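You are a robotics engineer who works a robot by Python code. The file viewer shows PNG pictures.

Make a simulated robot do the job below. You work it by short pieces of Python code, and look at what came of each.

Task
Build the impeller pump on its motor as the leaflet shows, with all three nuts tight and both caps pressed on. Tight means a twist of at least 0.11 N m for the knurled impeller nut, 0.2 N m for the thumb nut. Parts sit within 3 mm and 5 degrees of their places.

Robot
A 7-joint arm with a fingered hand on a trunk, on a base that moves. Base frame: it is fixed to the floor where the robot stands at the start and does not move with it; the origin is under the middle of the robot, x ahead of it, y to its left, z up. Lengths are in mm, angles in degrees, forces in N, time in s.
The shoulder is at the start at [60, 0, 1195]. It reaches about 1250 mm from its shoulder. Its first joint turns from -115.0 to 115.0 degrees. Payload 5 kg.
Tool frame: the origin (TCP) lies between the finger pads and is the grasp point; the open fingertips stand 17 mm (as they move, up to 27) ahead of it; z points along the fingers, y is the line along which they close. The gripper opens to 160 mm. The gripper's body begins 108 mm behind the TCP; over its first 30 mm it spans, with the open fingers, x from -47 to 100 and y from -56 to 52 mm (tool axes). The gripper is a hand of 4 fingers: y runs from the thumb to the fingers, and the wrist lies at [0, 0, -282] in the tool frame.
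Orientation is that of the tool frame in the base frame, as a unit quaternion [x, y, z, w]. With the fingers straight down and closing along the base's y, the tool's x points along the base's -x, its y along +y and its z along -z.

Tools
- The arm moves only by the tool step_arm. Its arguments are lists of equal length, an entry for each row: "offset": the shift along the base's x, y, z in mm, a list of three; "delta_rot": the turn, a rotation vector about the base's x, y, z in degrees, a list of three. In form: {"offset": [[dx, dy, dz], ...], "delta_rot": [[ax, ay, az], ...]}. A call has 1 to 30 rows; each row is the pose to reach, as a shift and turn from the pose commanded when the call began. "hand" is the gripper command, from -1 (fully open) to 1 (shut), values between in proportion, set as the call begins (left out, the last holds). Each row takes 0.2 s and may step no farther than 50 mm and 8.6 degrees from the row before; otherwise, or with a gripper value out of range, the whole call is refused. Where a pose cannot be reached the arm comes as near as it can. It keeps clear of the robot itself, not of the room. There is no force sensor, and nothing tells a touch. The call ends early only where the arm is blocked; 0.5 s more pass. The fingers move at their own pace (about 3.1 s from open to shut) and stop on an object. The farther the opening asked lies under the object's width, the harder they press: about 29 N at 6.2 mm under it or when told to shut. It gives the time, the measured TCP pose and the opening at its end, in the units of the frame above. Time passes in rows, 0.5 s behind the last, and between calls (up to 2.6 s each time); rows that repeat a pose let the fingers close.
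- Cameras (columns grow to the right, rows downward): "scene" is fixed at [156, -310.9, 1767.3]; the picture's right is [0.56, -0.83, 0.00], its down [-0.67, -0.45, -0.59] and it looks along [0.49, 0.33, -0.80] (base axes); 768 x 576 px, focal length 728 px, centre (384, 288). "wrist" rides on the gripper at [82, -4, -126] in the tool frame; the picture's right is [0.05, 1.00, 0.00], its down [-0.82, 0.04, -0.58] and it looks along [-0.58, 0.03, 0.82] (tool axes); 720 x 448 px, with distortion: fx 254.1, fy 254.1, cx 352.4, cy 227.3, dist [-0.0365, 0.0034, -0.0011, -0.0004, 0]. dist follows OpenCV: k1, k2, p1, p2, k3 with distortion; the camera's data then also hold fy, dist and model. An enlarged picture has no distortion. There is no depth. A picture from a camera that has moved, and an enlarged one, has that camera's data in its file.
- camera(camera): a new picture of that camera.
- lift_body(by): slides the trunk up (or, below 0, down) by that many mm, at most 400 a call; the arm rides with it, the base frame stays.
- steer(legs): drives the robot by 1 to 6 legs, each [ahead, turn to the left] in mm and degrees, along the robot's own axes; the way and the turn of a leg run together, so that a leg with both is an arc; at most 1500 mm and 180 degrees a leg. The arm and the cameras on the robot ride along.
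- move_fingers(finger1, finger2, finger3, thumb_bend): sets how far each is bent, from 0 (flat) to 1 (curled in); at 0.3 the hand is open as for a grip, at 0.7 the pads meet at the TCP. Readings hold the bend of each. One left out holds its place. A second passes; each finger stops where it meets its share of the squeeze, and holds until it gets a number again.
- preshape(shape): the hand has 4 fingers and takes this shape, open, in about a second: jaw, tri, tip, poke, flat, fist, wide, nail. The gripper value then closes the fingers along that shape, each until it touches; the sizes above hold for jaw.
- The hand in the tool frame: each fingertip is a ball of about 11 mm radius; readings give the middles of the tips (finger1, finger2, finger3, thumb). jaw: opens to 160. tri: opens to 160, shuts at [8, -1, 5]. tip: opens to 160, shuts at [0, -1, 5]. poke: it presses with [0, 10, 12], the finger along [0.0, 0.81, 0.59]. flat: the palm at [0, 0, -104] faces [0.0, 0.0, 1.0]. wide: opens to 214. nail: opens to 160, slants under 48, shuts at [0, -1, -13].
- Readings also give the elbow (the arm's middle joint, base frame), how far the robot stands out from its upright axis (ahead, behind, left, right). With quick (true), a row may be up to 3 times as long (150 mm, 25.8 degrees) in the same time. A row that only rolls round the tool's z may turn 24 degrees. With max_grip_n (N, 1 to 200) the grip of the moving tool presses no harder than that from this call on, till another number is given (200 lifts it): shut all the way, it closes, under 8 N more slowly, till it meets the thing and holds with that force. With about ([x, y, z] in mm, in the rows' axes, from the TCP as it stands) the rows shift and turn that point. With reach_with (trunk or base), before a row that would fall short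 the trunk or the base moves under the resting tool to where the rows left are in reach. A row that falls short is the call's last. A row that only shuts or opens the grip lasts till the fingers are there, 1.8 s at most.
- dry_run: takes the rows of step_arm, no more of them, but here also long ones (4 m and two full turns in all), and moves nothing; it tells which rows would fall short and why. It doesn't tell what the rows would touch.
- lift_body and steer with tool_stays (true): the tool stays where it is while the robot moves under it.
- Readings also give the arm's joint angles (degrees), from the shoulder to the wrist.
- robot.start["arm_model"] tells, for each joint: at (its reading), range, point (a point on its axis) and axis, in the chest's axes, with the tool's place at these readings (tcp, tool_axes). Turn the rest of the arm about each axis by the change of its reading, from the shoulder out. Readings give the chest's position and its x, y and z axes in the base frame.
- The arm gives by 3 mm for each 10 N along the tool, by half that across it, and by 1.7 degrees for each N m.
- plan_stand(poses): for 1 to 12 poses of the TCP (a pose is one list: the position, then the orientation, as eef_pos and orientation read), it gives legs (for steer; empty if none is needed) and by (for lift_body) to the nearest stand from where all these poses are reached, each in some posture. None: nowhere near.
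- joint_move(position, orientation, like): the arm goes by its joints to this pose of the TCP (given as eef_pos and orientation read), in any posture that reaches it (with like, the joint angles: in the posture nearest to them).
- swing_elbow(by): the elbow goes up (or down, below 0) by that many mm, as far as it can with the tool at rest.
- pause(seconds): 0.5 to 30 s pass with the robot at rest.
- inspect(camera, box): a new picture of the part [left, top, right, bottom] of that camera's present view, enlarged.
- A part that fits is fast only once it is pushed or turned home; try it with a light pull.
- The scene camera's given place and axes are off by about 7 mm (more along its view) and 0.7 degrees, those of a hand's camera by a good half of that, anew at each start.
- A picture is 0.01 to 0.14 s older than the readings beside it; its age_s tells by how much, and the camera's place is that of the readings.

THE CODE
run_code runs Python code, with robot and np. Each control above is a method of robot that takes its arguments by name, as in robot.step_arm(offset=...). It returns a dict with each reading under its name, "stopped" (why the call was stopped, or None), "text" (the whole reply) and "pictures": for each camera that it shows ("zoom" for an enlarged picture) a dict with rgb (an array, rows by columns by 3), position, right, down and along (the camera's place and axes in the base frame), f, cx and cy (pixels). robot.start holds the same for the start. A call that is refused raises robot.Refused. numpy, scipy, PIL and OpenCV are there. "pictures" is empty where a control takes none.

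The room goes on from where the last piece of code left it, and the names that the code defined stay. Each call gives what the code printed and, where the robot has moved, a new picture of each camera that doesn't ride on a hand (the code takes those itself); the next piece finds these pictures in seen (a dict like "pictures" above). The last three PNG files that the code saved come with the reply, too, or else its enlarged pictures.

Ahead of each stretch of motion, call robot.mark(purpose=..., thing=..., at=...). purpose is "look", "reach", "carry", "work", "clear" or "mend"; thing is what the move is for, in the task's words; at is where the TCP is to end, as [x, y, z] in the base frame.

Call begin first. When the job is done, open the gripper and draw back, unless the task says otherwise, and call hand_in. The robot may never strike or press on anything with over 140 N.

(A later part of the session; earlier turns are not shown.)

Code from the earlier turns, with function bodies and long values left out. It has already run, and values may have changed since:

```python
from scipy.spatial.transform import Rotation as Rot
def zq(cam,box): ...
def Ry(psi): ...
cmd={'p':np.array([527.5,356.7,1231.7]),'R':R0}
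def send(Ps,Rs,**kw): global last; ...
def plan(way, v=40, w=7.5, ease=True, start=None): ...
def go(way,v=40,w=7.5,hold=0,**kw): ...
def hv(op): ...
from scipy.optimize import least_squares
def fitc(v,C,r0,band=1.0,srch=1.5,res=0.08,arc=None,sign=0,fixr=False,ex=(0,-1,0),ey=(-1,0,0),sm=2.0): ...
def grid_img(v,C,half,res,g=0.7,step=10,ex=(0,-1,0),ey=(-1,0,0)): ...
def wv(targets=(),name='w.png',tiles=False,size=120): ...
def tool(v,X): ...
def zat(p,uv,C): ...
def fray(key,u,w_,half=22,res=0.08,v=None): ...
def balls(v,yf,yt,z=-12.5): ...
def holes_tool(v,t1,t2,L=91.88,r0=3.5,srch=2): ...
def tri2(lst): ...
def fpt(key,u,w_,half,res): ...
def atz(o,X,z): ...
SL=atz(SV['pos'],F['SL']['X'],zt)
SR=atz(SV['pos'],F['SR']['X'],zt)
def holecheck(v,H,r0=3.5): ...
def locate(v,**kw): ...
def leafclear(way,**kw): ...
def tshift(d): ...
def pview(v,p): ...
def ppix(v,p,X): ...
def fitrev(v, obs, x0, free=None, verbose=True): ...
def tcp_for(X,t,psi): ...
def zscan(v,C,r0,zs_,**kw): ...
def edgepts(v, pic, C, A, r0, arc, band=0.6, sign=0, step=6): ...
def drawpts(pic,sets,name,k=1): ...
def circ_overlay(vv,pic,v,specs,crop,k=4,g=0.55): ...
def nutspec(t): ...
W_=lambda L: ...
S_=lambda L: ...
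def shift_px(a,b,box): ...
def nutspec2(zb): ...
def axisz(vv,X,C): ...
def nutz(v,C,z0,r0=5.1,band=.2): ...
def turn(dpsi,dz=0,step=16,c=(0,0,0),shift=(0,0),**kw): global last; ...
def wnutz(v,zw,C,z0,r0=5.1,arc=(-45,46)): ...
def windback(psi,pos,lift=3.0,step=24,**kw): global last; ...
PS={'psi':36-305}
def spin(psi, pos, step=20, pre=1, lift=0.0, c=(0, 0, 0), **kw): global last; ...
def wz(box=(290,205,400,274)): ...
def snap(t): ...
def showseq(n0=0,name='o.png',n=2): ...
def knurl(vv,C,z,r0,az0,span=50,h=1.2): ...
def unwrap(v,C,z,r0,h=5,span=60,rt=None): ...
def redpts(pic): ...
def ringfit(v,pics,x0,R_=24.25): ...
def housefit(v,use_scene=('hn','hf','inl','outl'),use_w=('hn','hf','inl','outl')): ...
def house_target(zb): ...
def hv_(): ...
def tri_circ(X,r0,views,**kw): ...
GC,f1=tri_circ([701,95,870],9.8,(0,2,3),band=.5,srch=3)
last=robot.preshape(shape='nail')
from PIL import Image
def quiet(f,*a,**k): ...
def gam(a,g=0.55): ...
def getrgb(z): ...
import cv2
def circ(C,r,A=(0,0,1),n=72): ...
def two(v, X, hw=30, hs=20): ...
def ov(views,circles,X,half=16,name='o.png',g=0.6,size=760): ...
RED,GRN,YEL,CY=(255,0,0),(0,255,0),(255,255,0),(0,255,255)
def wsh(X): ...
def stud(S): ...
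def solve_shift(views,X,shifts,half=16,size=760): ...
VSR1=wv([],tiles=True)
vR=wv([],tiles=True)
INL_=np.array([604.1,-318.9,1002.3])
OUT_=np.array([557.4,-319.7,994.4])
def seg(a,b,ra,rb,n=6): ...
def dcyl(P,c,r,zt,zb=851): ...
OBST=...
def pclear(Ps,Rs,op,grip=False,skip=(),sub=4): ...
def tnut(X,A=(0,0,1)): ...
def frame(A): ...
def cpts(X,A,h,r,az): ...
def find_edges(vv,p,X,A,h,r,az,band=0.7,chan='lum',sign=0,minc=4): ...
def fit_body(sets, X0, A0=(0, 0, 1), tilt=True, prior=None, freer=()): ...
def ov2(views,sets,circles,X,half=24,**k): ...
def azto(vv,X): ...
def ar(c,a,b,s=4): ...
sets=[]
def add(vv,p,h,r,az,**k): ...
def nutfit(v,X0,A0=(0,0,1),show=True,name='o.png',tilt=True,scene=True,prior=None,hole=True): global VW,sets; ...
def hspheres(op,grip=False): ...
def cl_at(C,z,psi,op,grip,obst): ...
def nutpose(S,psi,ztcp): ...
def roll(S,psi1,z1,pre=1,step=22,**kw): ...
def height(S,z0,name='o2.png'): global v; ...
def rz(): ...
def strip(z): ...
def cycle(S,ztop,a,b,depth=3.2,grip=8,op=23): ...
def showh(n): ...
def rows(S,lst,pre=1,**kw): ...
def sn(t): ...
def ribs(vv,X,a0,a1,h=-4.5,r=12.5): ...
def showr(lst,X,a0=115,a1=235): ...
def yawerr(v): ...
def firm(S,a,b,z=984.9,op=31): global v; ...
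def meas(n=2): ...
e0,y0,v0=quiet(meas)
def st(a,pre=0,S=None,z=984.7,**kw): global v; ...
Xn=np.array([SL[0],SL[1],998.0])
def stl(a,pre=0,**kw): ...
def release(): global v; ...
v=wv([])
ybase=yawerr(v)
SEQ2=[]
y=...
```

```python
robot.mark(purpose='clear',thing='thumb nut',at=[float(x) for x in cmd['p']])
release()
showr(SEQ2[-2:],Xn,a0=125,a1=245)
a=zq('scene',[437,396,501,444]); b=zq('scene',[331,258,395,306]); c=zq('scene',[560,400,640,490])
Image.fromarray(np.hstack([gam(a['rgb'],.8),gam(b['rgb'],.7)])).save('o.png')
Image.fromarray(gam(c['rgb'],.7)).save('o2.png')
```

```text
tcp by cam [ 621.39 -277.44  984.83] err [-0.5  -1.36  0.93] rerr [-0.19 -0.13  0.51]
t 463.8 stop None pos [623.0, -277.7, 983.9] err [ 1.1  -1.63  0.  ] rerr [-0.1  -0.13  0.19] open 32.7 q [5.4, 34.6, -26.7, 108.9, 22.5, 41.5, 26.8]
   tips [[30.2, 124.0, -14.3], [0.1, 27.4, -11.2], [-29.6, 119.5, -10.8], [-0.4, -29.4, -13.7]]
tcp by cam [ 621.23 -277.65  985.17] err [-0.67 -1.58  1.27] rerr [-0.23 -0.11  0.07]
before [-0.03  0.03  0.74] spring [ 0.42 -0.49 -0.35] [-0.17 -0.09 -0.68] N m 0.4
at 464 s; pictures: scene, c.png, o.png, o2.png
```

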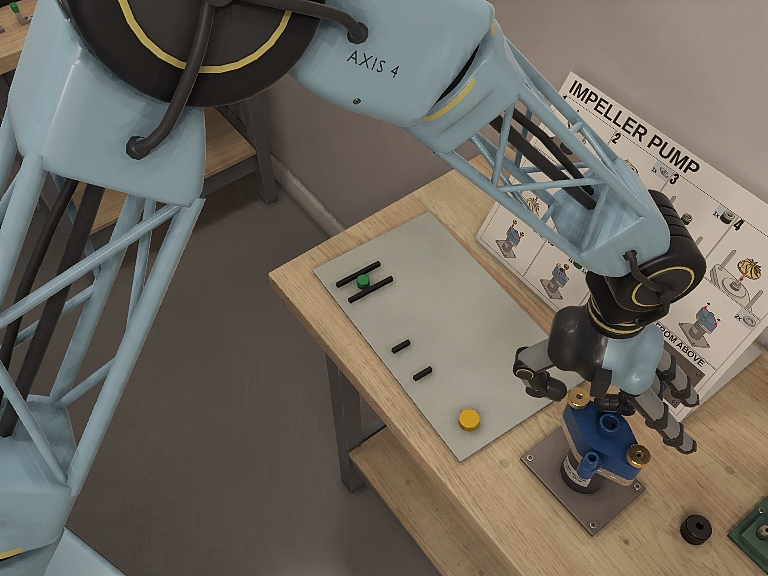

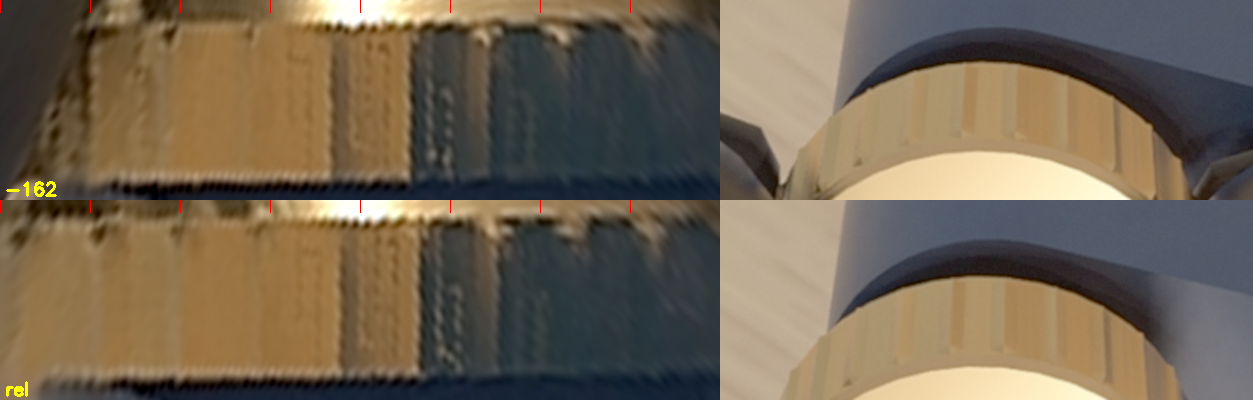

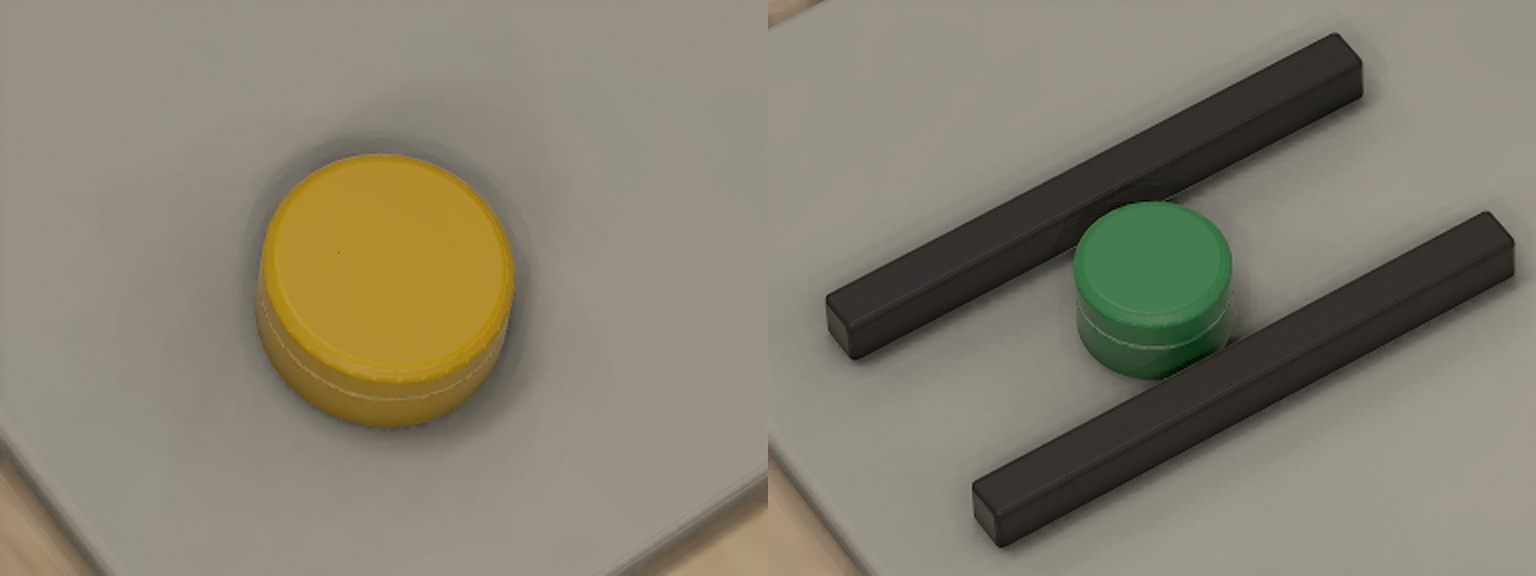

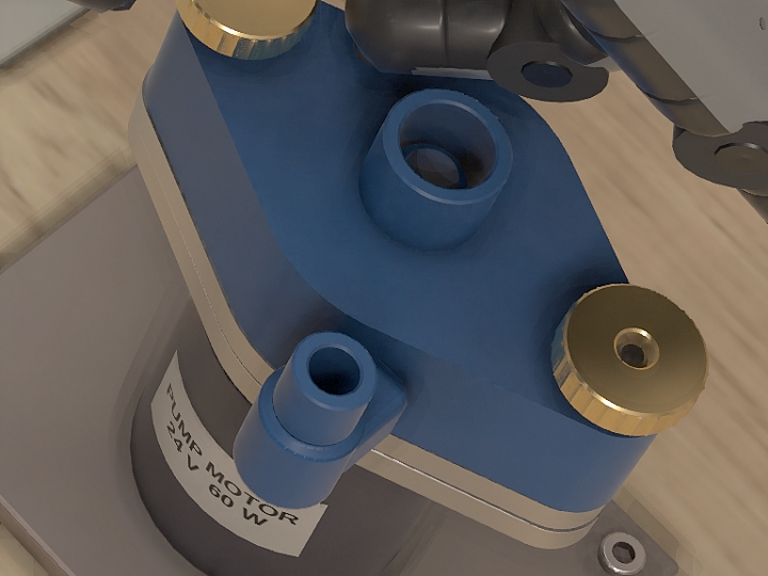

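```python
OBST['SL']=(SL,12.8,997.8)
psi=-112.6
tgt=np.array([GC[0],GC[1],876.5])-Ry(psi).apply([0,-0.7,0])-np.array([-1.4,0.0,0.3])
p0=cmd['p'].copy()
way=[(p0+[0,0,18],None),(p0+[3,14,42],Ry(-160)),(np.array([655,-130,1015.]),Ry(-140)),(tgt+[-8,-40,70],Ry(-115)),(tgt+[0,0,18],Ry(psi)),(tgt,Ry(psi))]
Ps,Rs=plan(way,v=40,w=8)
print(len(Ps),leafclear(way),pclear(Ps,Rs,32,skip=('SL',)),GC)
if leafclear(way)>15:
    robot.mark(purpose='reach',thing='green cap',at=[float(x) for x in tgt])
    r=go(way,v=40,w=8)
    PS['psi']=psi
    v=wv([]); _=locate(v)
    Xc=np.array([GC[0],GC[1],869.3])
    def capm(X,r,h,A=(0,0,1)):
        A=np.array(A,float);A/=np.linalg.norm(A)
        return [(circ(X,r-1.5,A,n=60),RED),(circ(X-4*A,r,A,n=60),CY),(circ(X-h*A,r,A,n=60),YEL)]
    VW=two(v,Xc,hw=40); ov(VW,capm(Xc,10.25,12.2),Xc-[0,0,5],half=18)
    print(tool(v,Xc))
```

```text
14 64.0 (4.5, 'h7', 1, [0.0, 27.0, -11.0]) [701.42  95.28 869.31]
t 467.2 stop None pos [703.5, 95.8, 877.6] err [0.03 0.79 1.4 ] rerr [-0.22 -0.29 -0.15] open 32.6 q [-17.0, 43.8, -11.1, 105.5, 14.2, 31.9, 19.5]
   tips [[30.2, 124.0, -14.3], [0.1, 27.4, -11.2], [-30.3, 118.4, -10.3], [0.3, -27.9, -14.5]]
tcp by cam [703.36  95.44 875.39] err [-0.11  0.43 -0.81] rerr [-0.16 -0.26 -0.07]
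locate: too few 1
[-0.89 -1.76  6.08]
at 467 s; pictures: scene, w.png, o.png
```

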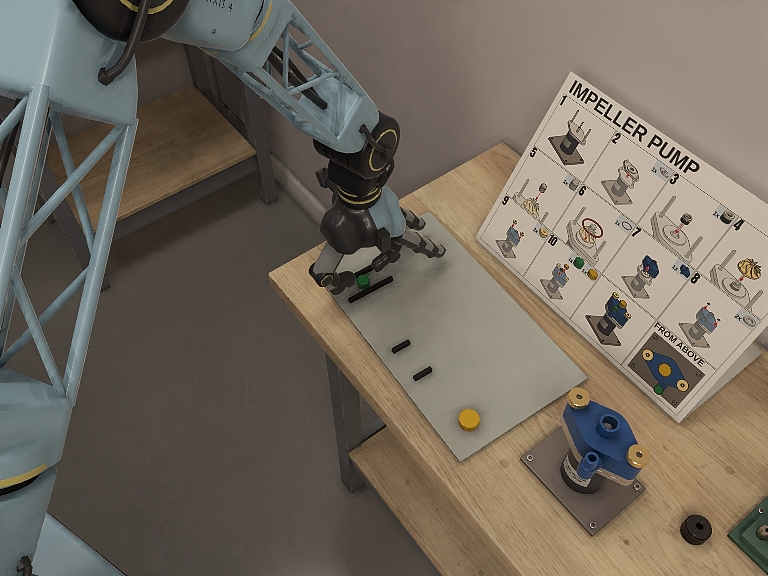

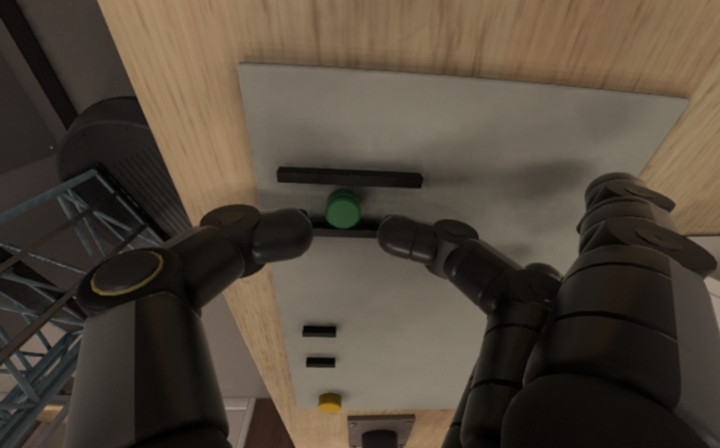

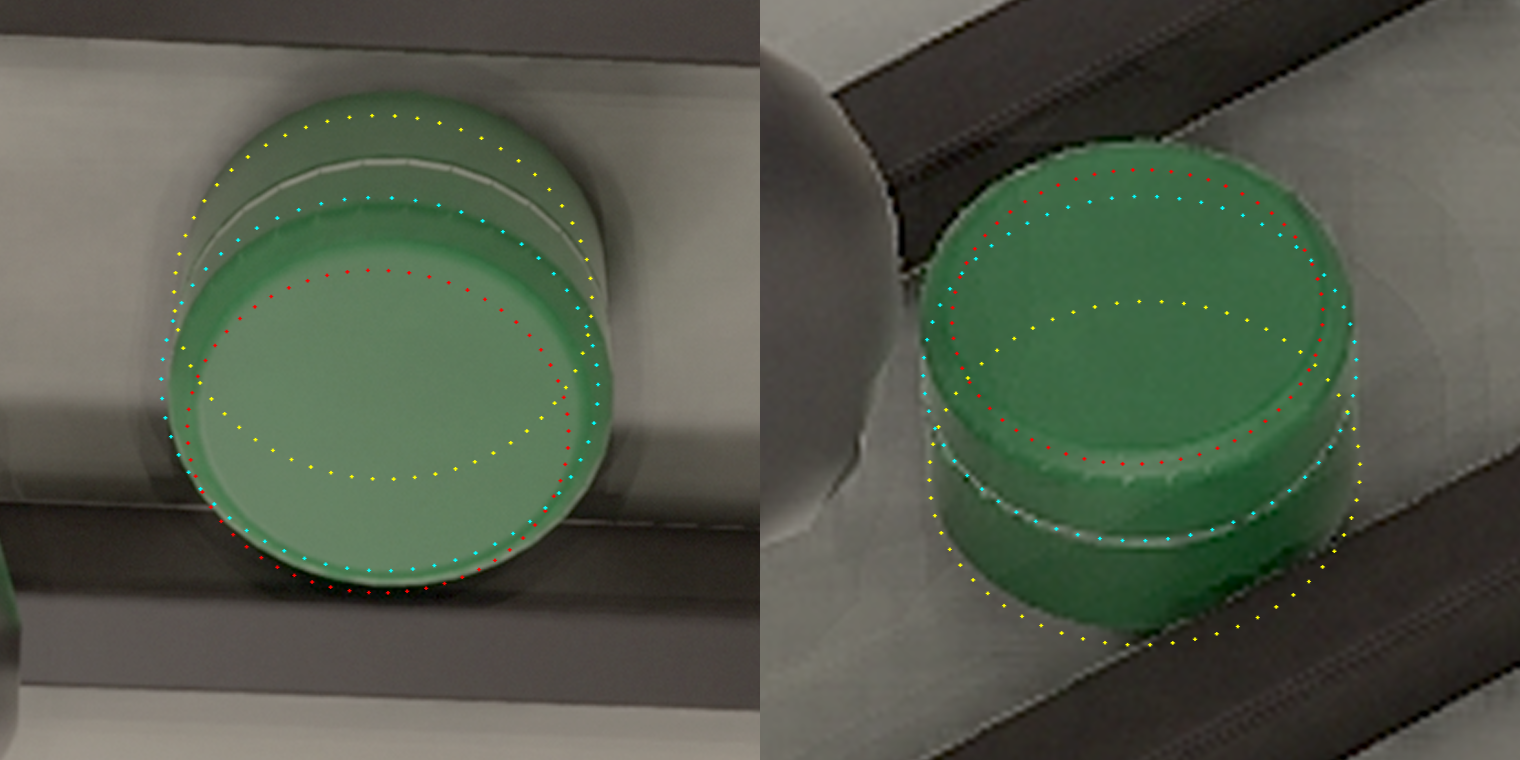

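```python
vt=wv([],tiles=True); _=locate(vt,thr=0.6)
def loc2():
    vt=wv([],tiles=True); _=locate(vt,thr=0.6)
    vv=quiet(wv,[]); 
    for k in ('pos','R','P','T'): vv[k]=vt[k]
    return vv
v=loc2()
Xc=np.array([GC[0],GC[1],869.7])
def capm(X,r,h,A=(0,0,1)):
    A=np.array(A,float);A/=np.linalg.norm(A)
    return [(circ(X,r-1.5,A,n=60),RED),(circ(X-4.9*A,r,A,n=60),CY),(circ(X-h*A,r,A,n=60),YEL)]
VW=two(v,Xc,hw=40); ov(VW,capm(Xc,10.2,12),Xc-[0,0,5],half=18)
print(tool(v,Xc))
```

```text
tcp by cam [703.36  95.44 875.39] err [-0.11  0.43 -0.81] rerr [-0.16 -0.26 -0.07]
located n 11 d [-0.59 -0.36  0.69 -0.08  0.03 -0.02] sd [0.34 0.22 0.63] rms 0.20 tcp [702.67  94.93 876.2 ] err [-0.8  -0.08 -0.  ] rerr [-0.24 -0.23 -0.09]
tcp by cam [703.36  95.44 875.39] err [-0.11  0.43 -0.81] rerr [-0.16 -0.26 -0.07]
located n 11 d [-0.56 -0.25  0.73 -0.08  0.02 -0.02] sd [0.34 0.22 0.63] rms 0.23 tcp [702.71  95.04 876.24] err [-0.76  0.02  0.04] rerr [-0.24 -0.24 -0.1 ]
[-0.25 -1.31  6.53]
at 467 s; pictures: w.png, o.png
```

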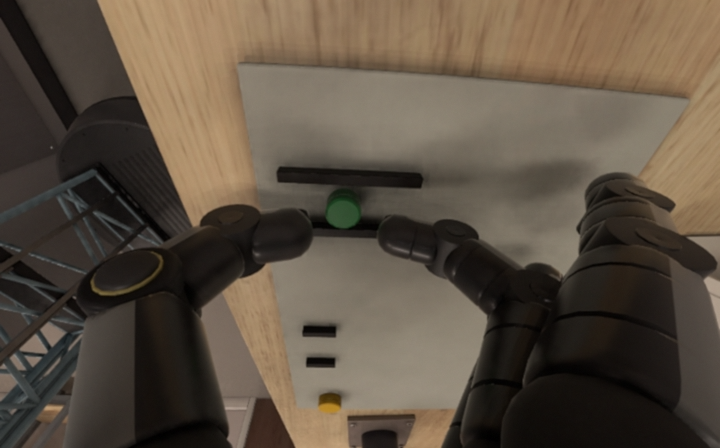

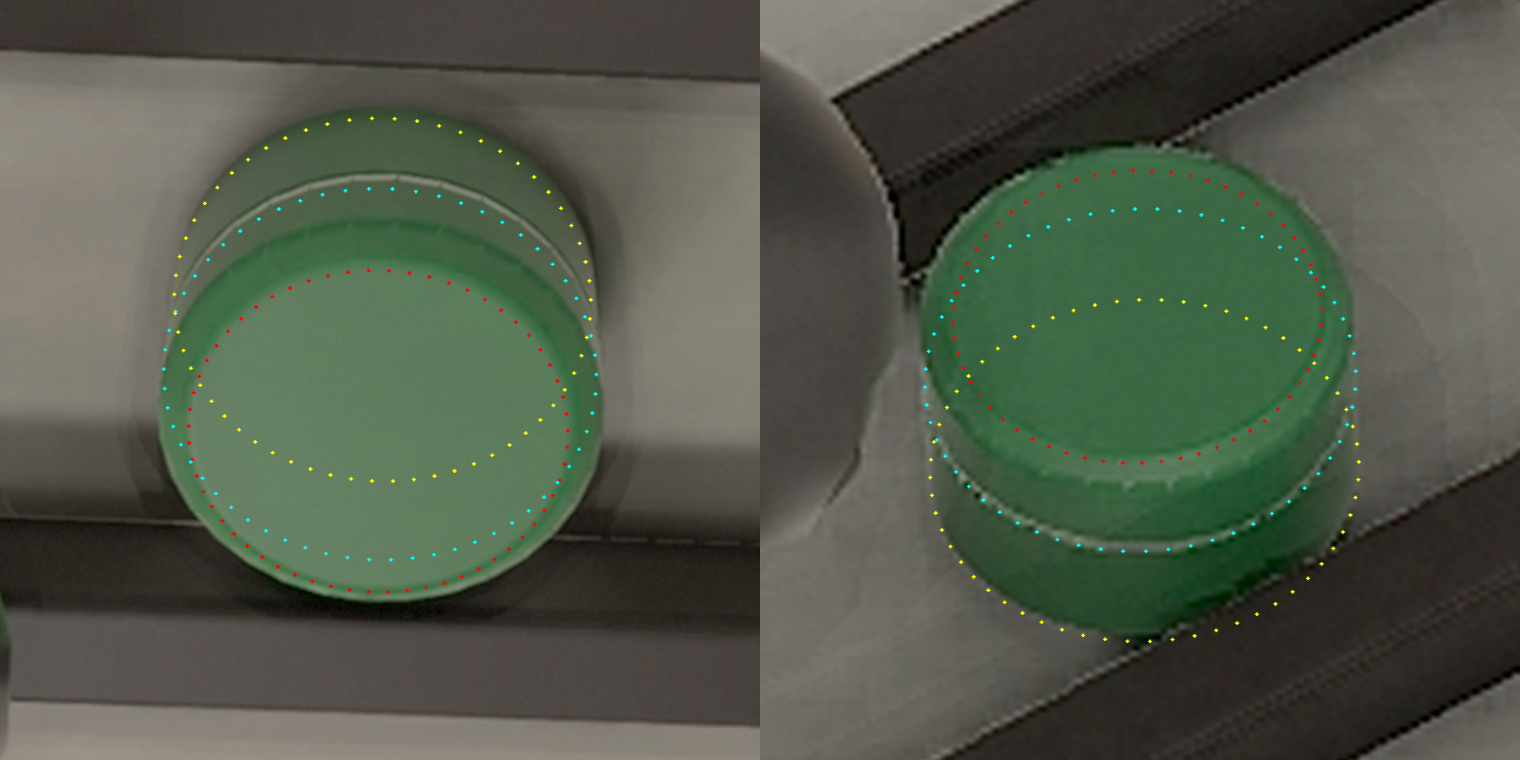

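```python
d,res=solve_shift(VW,Xc,[(2,-9),(0,-5)],half=18); Xc=Xc+d; t=tool(v,Xc); print(d,res,Xc,t)
r=go([(cmd['p']+tshift([t[0]+0.3,t[1]+0.7,t[2]+4.2]),None)],v=4,hand=hv(21))
v=loc2()
VW=two(v,Xc,hw=40); ov(VW,capm(Xc,10.2,12),Xc-[0,0,5],half=18)
print(tool(v,Xc))
```

```text
[ 0.28  0.29 -0.16] [ 1.47  0.58 -1.49  0.54] [701.7   95.57 869.54] [ 0.12 -1.17  6.7 ]
t 468.7 stop None pos [702.9, 96.3, 864.6] err [-0.3   0.72 -0.7 ] rerr [-0.06 -0.32 -0.24] open 19.2 q [-16.8, 44.7, -10.7, 105.5, 14.5, 30.9, 19.4]
   tips [[30.0, 120.8, -10.9], [0.1, 20.9, -11.0], [-28.9, 123.8, -13.8], [1.2, -23.7, -14.1]]
tcp by cam [702.61  94.97 866.36] err [-0.59 -0.61  1.06] rerr [-0.16 -0.31 -0.11]
located n 9 d [-0.21  0.62 -0.26  0.01 -0.01 -0.07] sd [0.37 0.22 0.63] rms 0.17 tcp [702.32  95.65 866.07] err [-0.88  0.07  0.77] rerr [-0.14 -0.32 -0.18]
[-0.32 -0.52 -3.47]
at 469 s; pictures: scene, w.png, o.png
```

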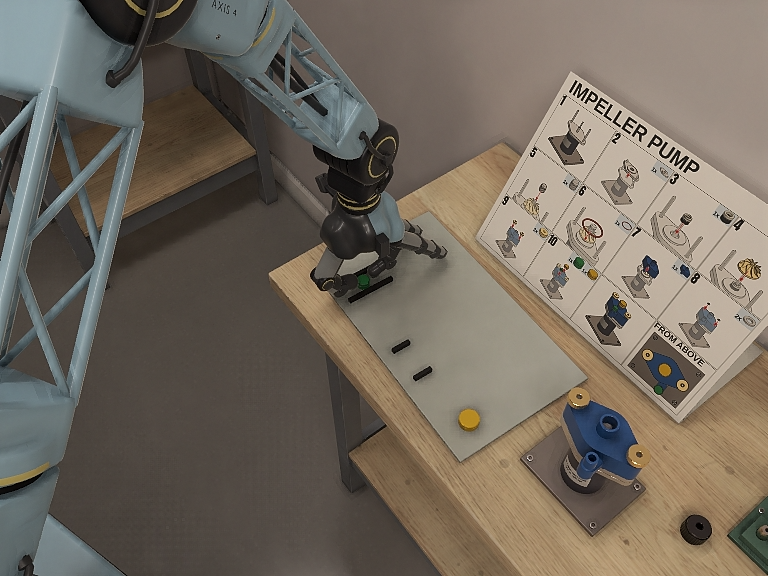

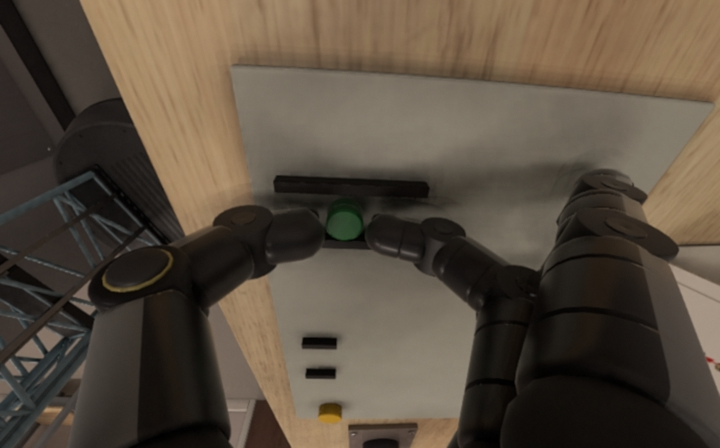

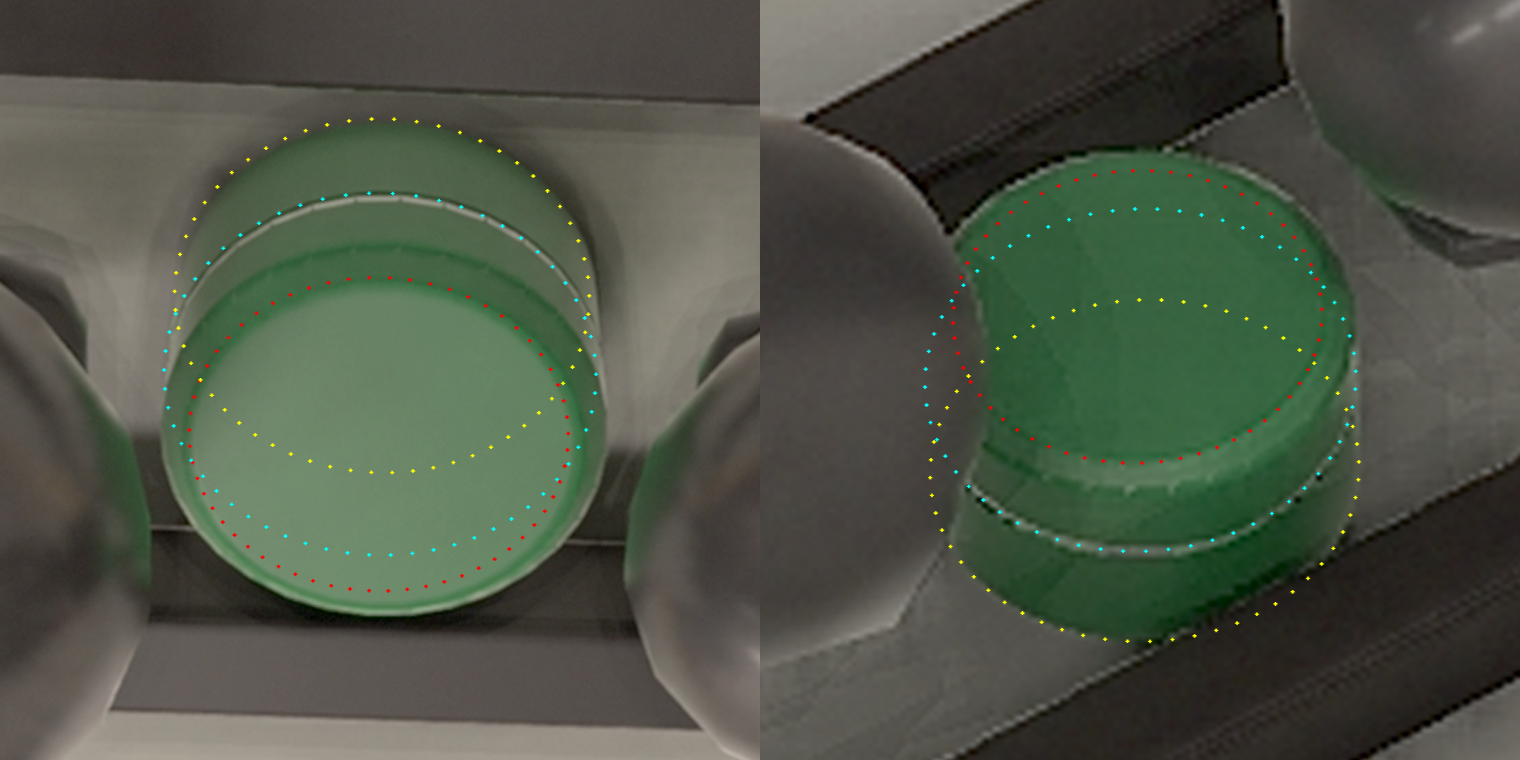

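```python
za=rz()
r=go([(cmd['p'],None)],hold=2,hand=1,max_grip_n=6)
zb=rz()
if 8<r['opening']<14:
    robot.mark(purpose='carry',thing='green cap',at=[559,-320,1005])
    p0=cmd['p'].copy()
    r=send([p0+np.array([0,0,d]) for d in (4,10,18,26,34)],[cmd['R']]*5)
zc=rz()
Image.fromarray(np.hstack([cv2.resize(gam(z['rgb'][80:370,220:490]),None,fx=2,fy=2,interpolation=cv2.INTER_CUBIC) for z in (za,zb,zc)])).save('c.png')
```

```text
t 470.5 stop None pos [704.1, 95.6, 865.3] err [ 0.9   0.02 -0.  ] rerr [-0.16 -0.38 -0.24] open 12.4 q [-16.8, 44.6, -10.8, 105.5, 14.5, 30.7, 19.4]
   tips [[30.3, 101.8, 1.5], [-0.2, 16.5, -11.9], [-29.4, 103.2, 0.9], [-0.3, -20.1, -13.2]]
t 471.9 stop None pos [703.9, 94.0, 900.7] err [ 0.7  -1.58  1.4 ] rerr [-0.13 -0.22 -0.15] open 12.4 q [-17.4, 41.5, -11.6, 105.8, 13.7, 33.7, 20.0]
   tips [[29.9, 95.5, 3.6], [-0.2, 16.5, -11.9], [-29.8, 93.5, 4.4], [-0.3, -20.1, -13.2]]
at 472 s; pictures: scene, c.png
```

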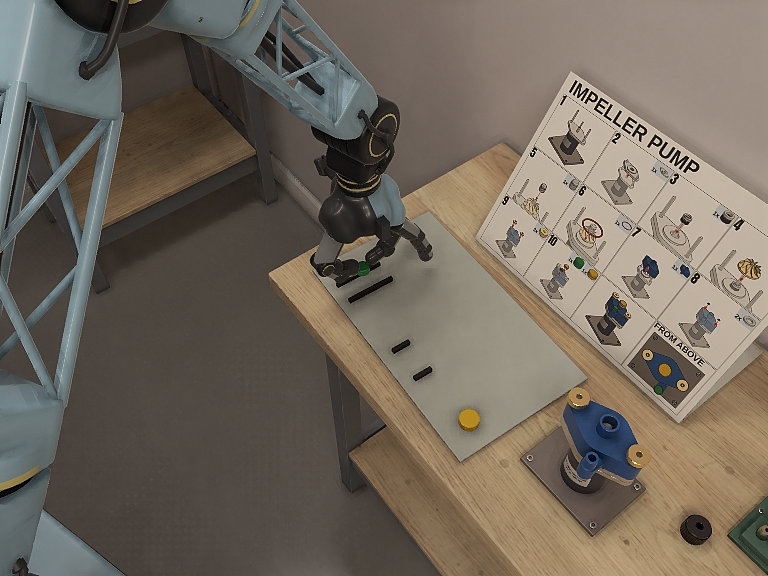

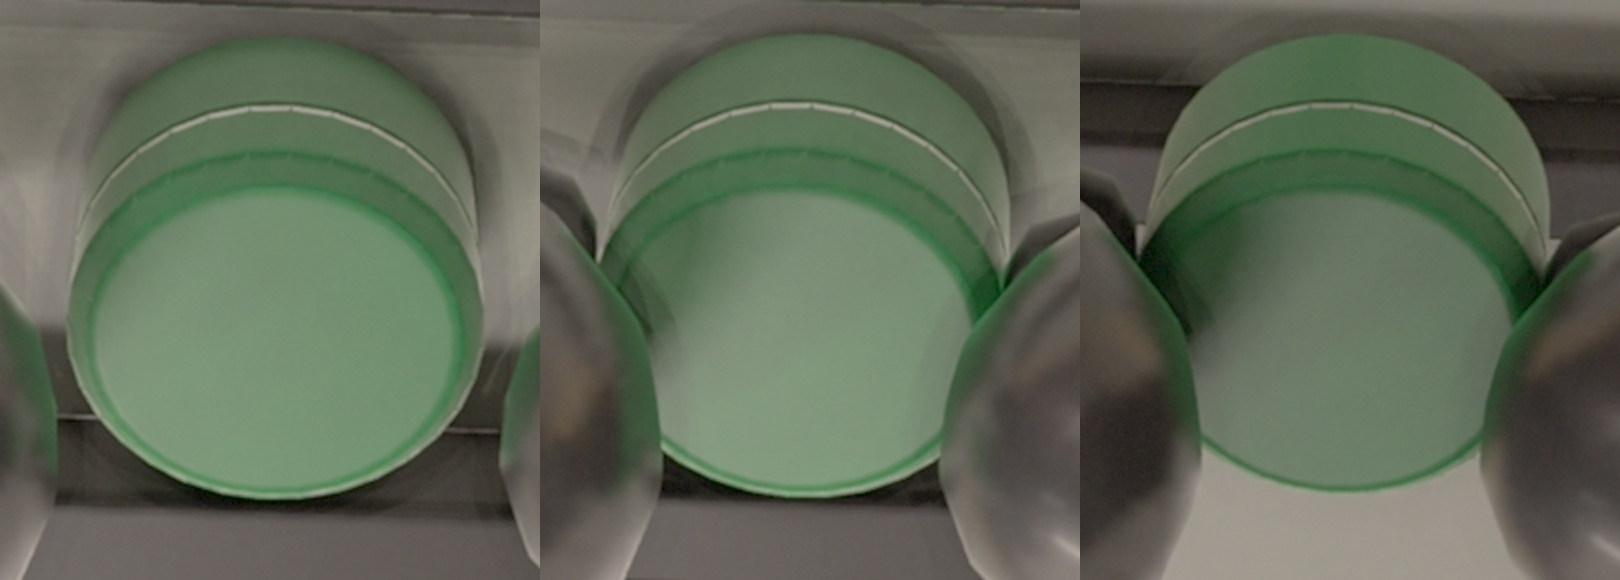

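```python
tC=np.array([-0.4,-0.9,-3.8])
psi=-199
E3=np.array([-2.2,0.0,0.6])
tgt=OUT_-Ry(psi).apply([tC[0],tC[1],0])-E3+np.array([0,0,8.2+4.0])
way=[(np.array([680,45,965.]),Ry(-124)),(np.array([595,-170,1032.]),Ry(-172)),(tgt+np.array([5,24,24]),Ry(-197)),(tgt+np.array([0,0,10]),Ry(psi)),(tgt,Ry(psi))]
Ps,Rs=plan(way,v=34,w=7.5)
c=pclear(Ps,Rs,12.4,True,skip=('outlet',))
print(len(Ps),leafclear(way),c)
def capfit(v,X0,r,h,A0=(0,0,1),col='g',name='o.png',tilt=True,prior=None,half=18,spig=None):
    global sets,VW
    VW=two(v,X0,hw=int(r*2.4+16)); (vw,pw),(vs_,ps)=VW
    X=np.array(X0,float);A=np.array(A0,float)
    def mk(p):
        im=p['rgb'].astype(float); s=im.sum(2)+20
        g=(im[...,1]-0.5*(im[...,0]+im[...,2]))/s*900 if col=='g' else (0.5*(im[...,0]+im[...,1])-im[...,2])/s*700
        q=dict(p); q['rgb']=np.repeat(g[...,None],3,2); return q
    S=hspheres(max(last['opening'],10),True)[:36]; C=v['P']+v['T'].apply(S[:,:3])
    def vis(vv,hh,rr,az):
        P=cpts(X,A,hh,rr,az); ok=np.ones(len(az),bool)
        d=vv['pos']-P; d/=np.linalg.norm(d,axis=1)[:,None]
        for c,r_ in zip(C,S[:,3]):
            t=((c-P)*d).sum(1); ok&=np.linalg.norm(c-P-np.maximum(t,0)[:,None]*d,axis=1)>r_+0.8
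        return az[ok]
    for it in range(3):
        sets=[]; b=(1.3,0.7,0.45)[it]
        for vv,p in VW:
            a=azto(vv,X); q=mk(p)
            sets.append((vv,p,-1.15,r-0.3,find_edges(vv,q,X,A,-1.15,r-0.3,vis(vv,-1.15,r,ar(a+180,-75,75)),sign=-1,band=b)))
            sets.append((vv,p,-h,r,find_edges(vv,q,X,A,-h,r,vis(vv,-h,r,ar(a,-75,75)),sign=-1,band=b)))
        X,A,dr,sd,m=fit_body(sets,X,A/A[2],tilt=tilt,prior=prior)
    ex=[] if spig is None else [(circ(spig[0],spig[1],n=48),(255,255,255)),(circ(spig[0]-[0,0,10],spig[1],n=48),(255,255,255))]
    ov2(VW,sets,capm(X,r,h,A)+ex,X-[0,0,7],half=half,name=name)
    print('cap',X.round(2),'tilt',np.degrees(A[:2]).round(1),'sd',sd,'dr',dr,'res',round(m,3),[len(s[4]) for s in sets],'tool',tool(v,X).round(2))
    return X,A
if c[0]>6 and leafclear(way)>15:
    robot.mark(purpose='carry',thing='green cap',at=[float(x) for x in tgt])
    r=go(way,v=34,w=7.5)
    PS['psi']=psi
    v=loc2()
    X1,A1=capfit(v,v['P']+v['T'].apply(tC),10.2,12,spig=(OUT_,7.75),half=22)
    print('bottom-outlet',X1-12*A1-OUT_)
```

```text
17 81.5 (12.8, 'inlet', 13, [30.0, 95.0, 5.0])
t 475.8 stop None pos [559.4, -321.6, 1007.8] err [-0.29 -0.92  1.8 ] rerr [0.02 0.11 0.24] open 12.0 q [3.1, 32.6, -37.5, 113.2, 28.3, 43.6, 51.5]
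   tips [[29.9, 95.5, 3.6], [-0.2, 16.5, -11.9], [-29.8, 93.5, 4.4], [-0.3, -20.1, -13.2]]
tcp by cam [ 558.59 -322.46 1007.06] err [-1.1  -1.78  1.06] rerr [-0.03  0.05  0.15]
locate: too few 3
cap [ 559.5  -319.11 1010.91] tilt [ 6.1 13.1] sd [0.08 0.08 0.13 0.01 0.01] dr [ 0.14  0.18 -0.03  0.42] res 0.071 [19, 33, 19, 33] tool [-0.22 -3.47 -3.85]
bottom-outlet [ 0.83 -2.15  4.89]
at 476 s; pictures: scene, w.png, o.png
```

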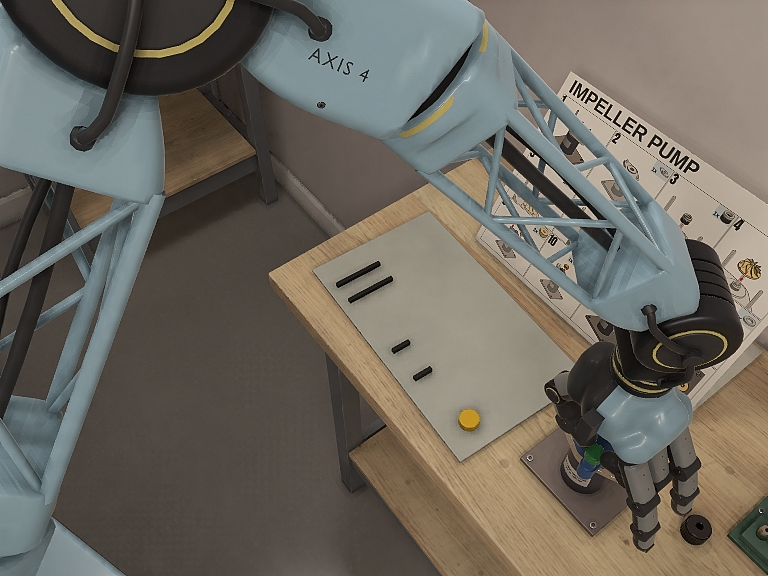

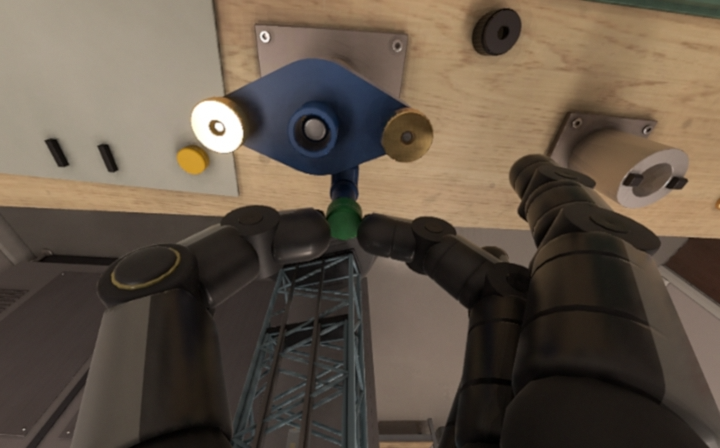

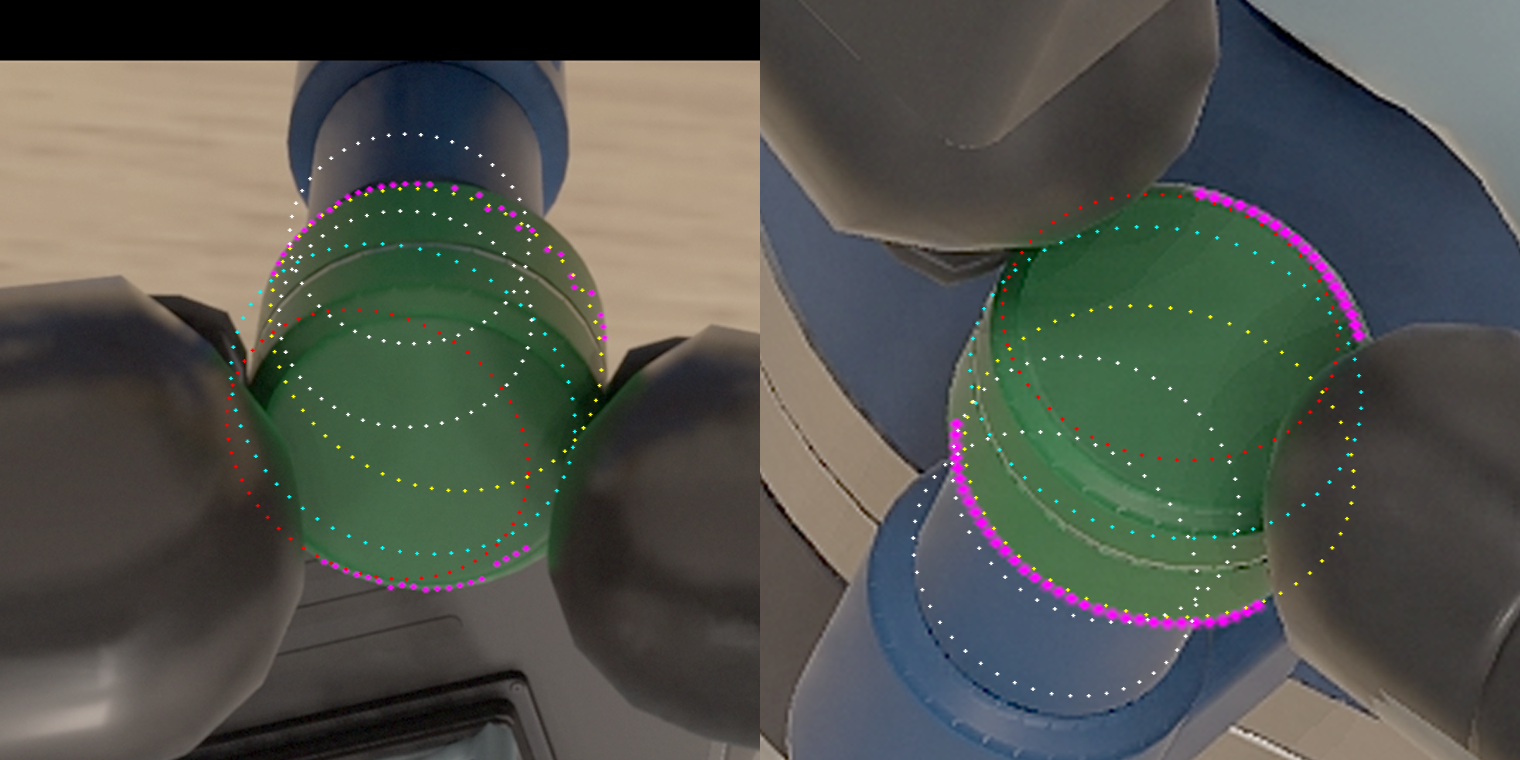

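```python
NL=np.array([SL[0],SL[1],997.8]); NR=np.array([SR[0],SR[1],997.7])
# the pump's marks as the scene camera sees them were mapped before; fix the wrist camera on them
def loc_pump(marks=None,show=None):
    vv=quiet(wv,[]); P0=vv['pics'][0]
    marks=marks or [(NL,3.85,0.8),(NR,3.85,0.8),(INL_,8.4,0.9)]
    zs_=[]
    for X,r_,b in marks:
        u=ppix(vv,P0,X[None])[0]
        zs_.append(zq('wrist',[int(u[0]-56),int(u[1]-35),int(u[0]+56),int(u[1]+35)]))
    pos0=vv['pos'].copy(); R0c=vv['R']; Pt=vv['P'].copy(); Tt=vv['T']
    # start from the commanded pose plus the usual error
    sh=(cmd['p']+np.array([-2.2,0,0.8])-Pt)*0.5
    x=np.r_[sh,0,0,0.]
    def setp(x):
        dR=Rot.from_rotvec(np.radians(x[3:])); vv['pos']=pos0+x[:3]; vv['R']=dR*R0c
        vv['P']=vv['pos']+dR.apply(Pt-pos0); vv['T']=dR*Tt
    for it,b in enumerate((1.6,0.8,0.5)):
        setp(x); E=[]
        for (X,r_,_b),p in zip(marks,zs_):
            a=azto(vv,X)
            E.append(find_edges(vv,p,X,(0,0,1),0,r_,ar(a,-100,100,8),band=b,sign=1))
        def res(y):
            setp(y); o=[]
            for (X,r_,_b),p,ed,k in zip(marks,zs_,E,range(9)):
                az=np.array([e[0] for e in ed]); q=np.array([e[1] for e in ed])
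                a=ppix(vv,p,cpts(X,(0,0,1),0,r_,az)); t=ppix(vv,p,cpts(X,(0,0,1),0,r_,az+1))-a
                n=np.c_[t[:,1],-t[:,0]]; n/=np.linalg.norm(n,axis=1)[:,None]
                o+=list(((q-a)*n).sum(1)/(p['f']/np.linalg.norm(X-vv['pos']))/0.15)
            return np.r_[o,(y[:3]-sh)/0.8,y[3:]/0.08]
        x=least_squares(res,x,loss='soft_l1').x
    setp(x)
    print('d',x.round(2),'tcp',vv['P'].round(2),'err',(vv['P']-cmd['p']).round(2),[len(e) for e in E])
    if show:
        ims=[]
        for (X,r_,_b),p,ed in zip(marks,zs_,E):
            ov2([(vv,p)],[(vv,p,0,r_,ed)],[(circ(X,r_),GRN),(circ(X,12 if r_<5 else 11.3),GRN)],X,half=16,name='t.png',size=500)
            ims.append(np.array(Image.open('t.png')))
        Image.fromarray(np.hstack(ims)).save(show)
    return vv
v=loc_pump(show='c.png')
Xc=v['P']+v['T'].apply(tC)
VW=two(v,Xc,hw=46)
sp=[(circ(OUT_-[0,0,12],7.75,n=48),(255,255,255))]
ov(VW,capm(Xc,10.2,12)+sp,Xc-[0,0,9],half=22)
```

```text
d [-0.6   1.55 -0.27  0.01 -0.    0.1 ] tcp [ 557.95 -321.03 1006.79] err [-1.74 -0.35  0.79] [26, 24, 9]
at 476 s; pictures: t.png, c.png, o.png
```

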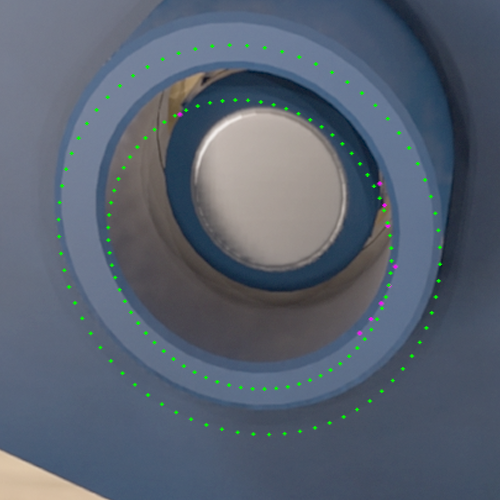

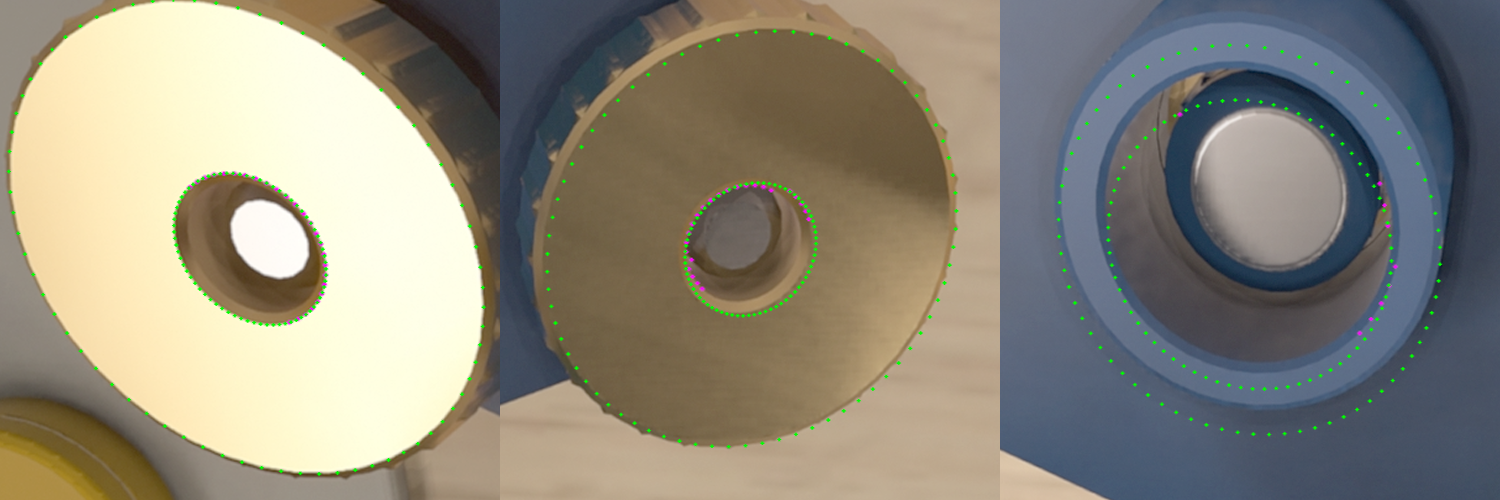

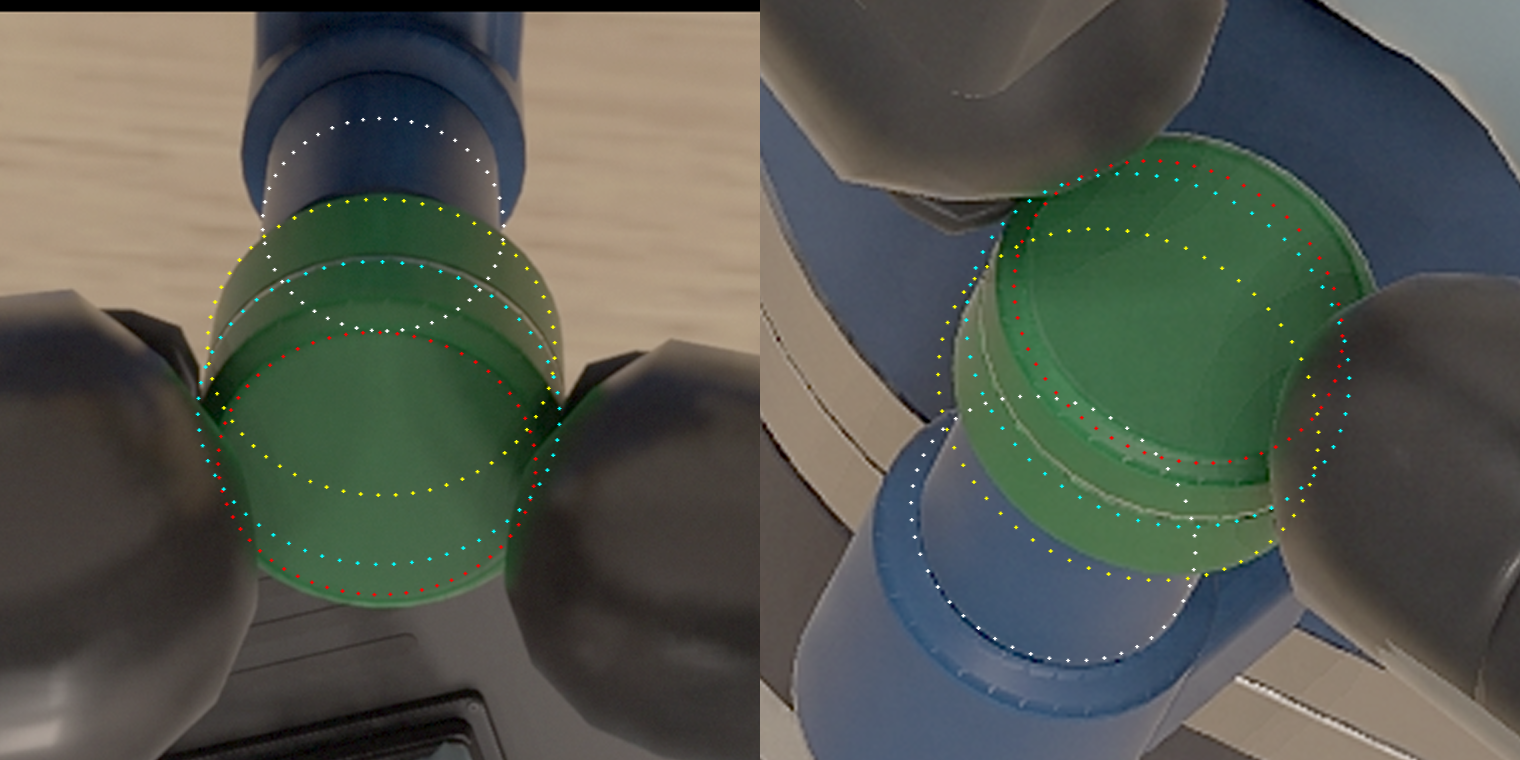

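```python
def rayfit(vv,X,r0,srch=3.0):
    o=fitc(vv,X,r0,band=0.7,srch=srch)
    return o
def tri_rays(L):
    A=np.zeros((3,3));b=np.zeros(3)
    for c,X in L:
        d=X-c;d/=np.linalg.norm(d);M=np.eye(3)-np.outer(d,d);A+=M;b+=M@c
    Y=np.linalg.solve(A,b)
    return Y,[round(float(np.linalg.norm(np.cross(Y-c,(X-c)/np.linalg.norm(X-c)))),2) for c,X in L]
vt=quiet(wv,[],tiles=True)
for k in ('pos','R','P','T'): vt[k]=v[k]
ims=[]
for nm,X,r0,views in (('inlet',np.array([605.2,-319.,1000.3]),11.3,[v0,vR,VSR1,vt,SEQ2[-1][2]]),('outlet',np.array([558.6,-319.7,992.]),7.2,[v0,vR,VSR1,SEQ2[-1][2]])):
    for vv in views:
        ims.append(cv2.resize(grid_img(vv,X,15,0.1,step=5),(300,300)))
while len(ims)<10: ims.append(ims[0]*0)
Image.fromarray(np.vstack([np.hstack(ims[:5]),np.hstack(ims[5:])])).save('c.png')
```

```text
at 476 s; pictures: w.png, c.png
```

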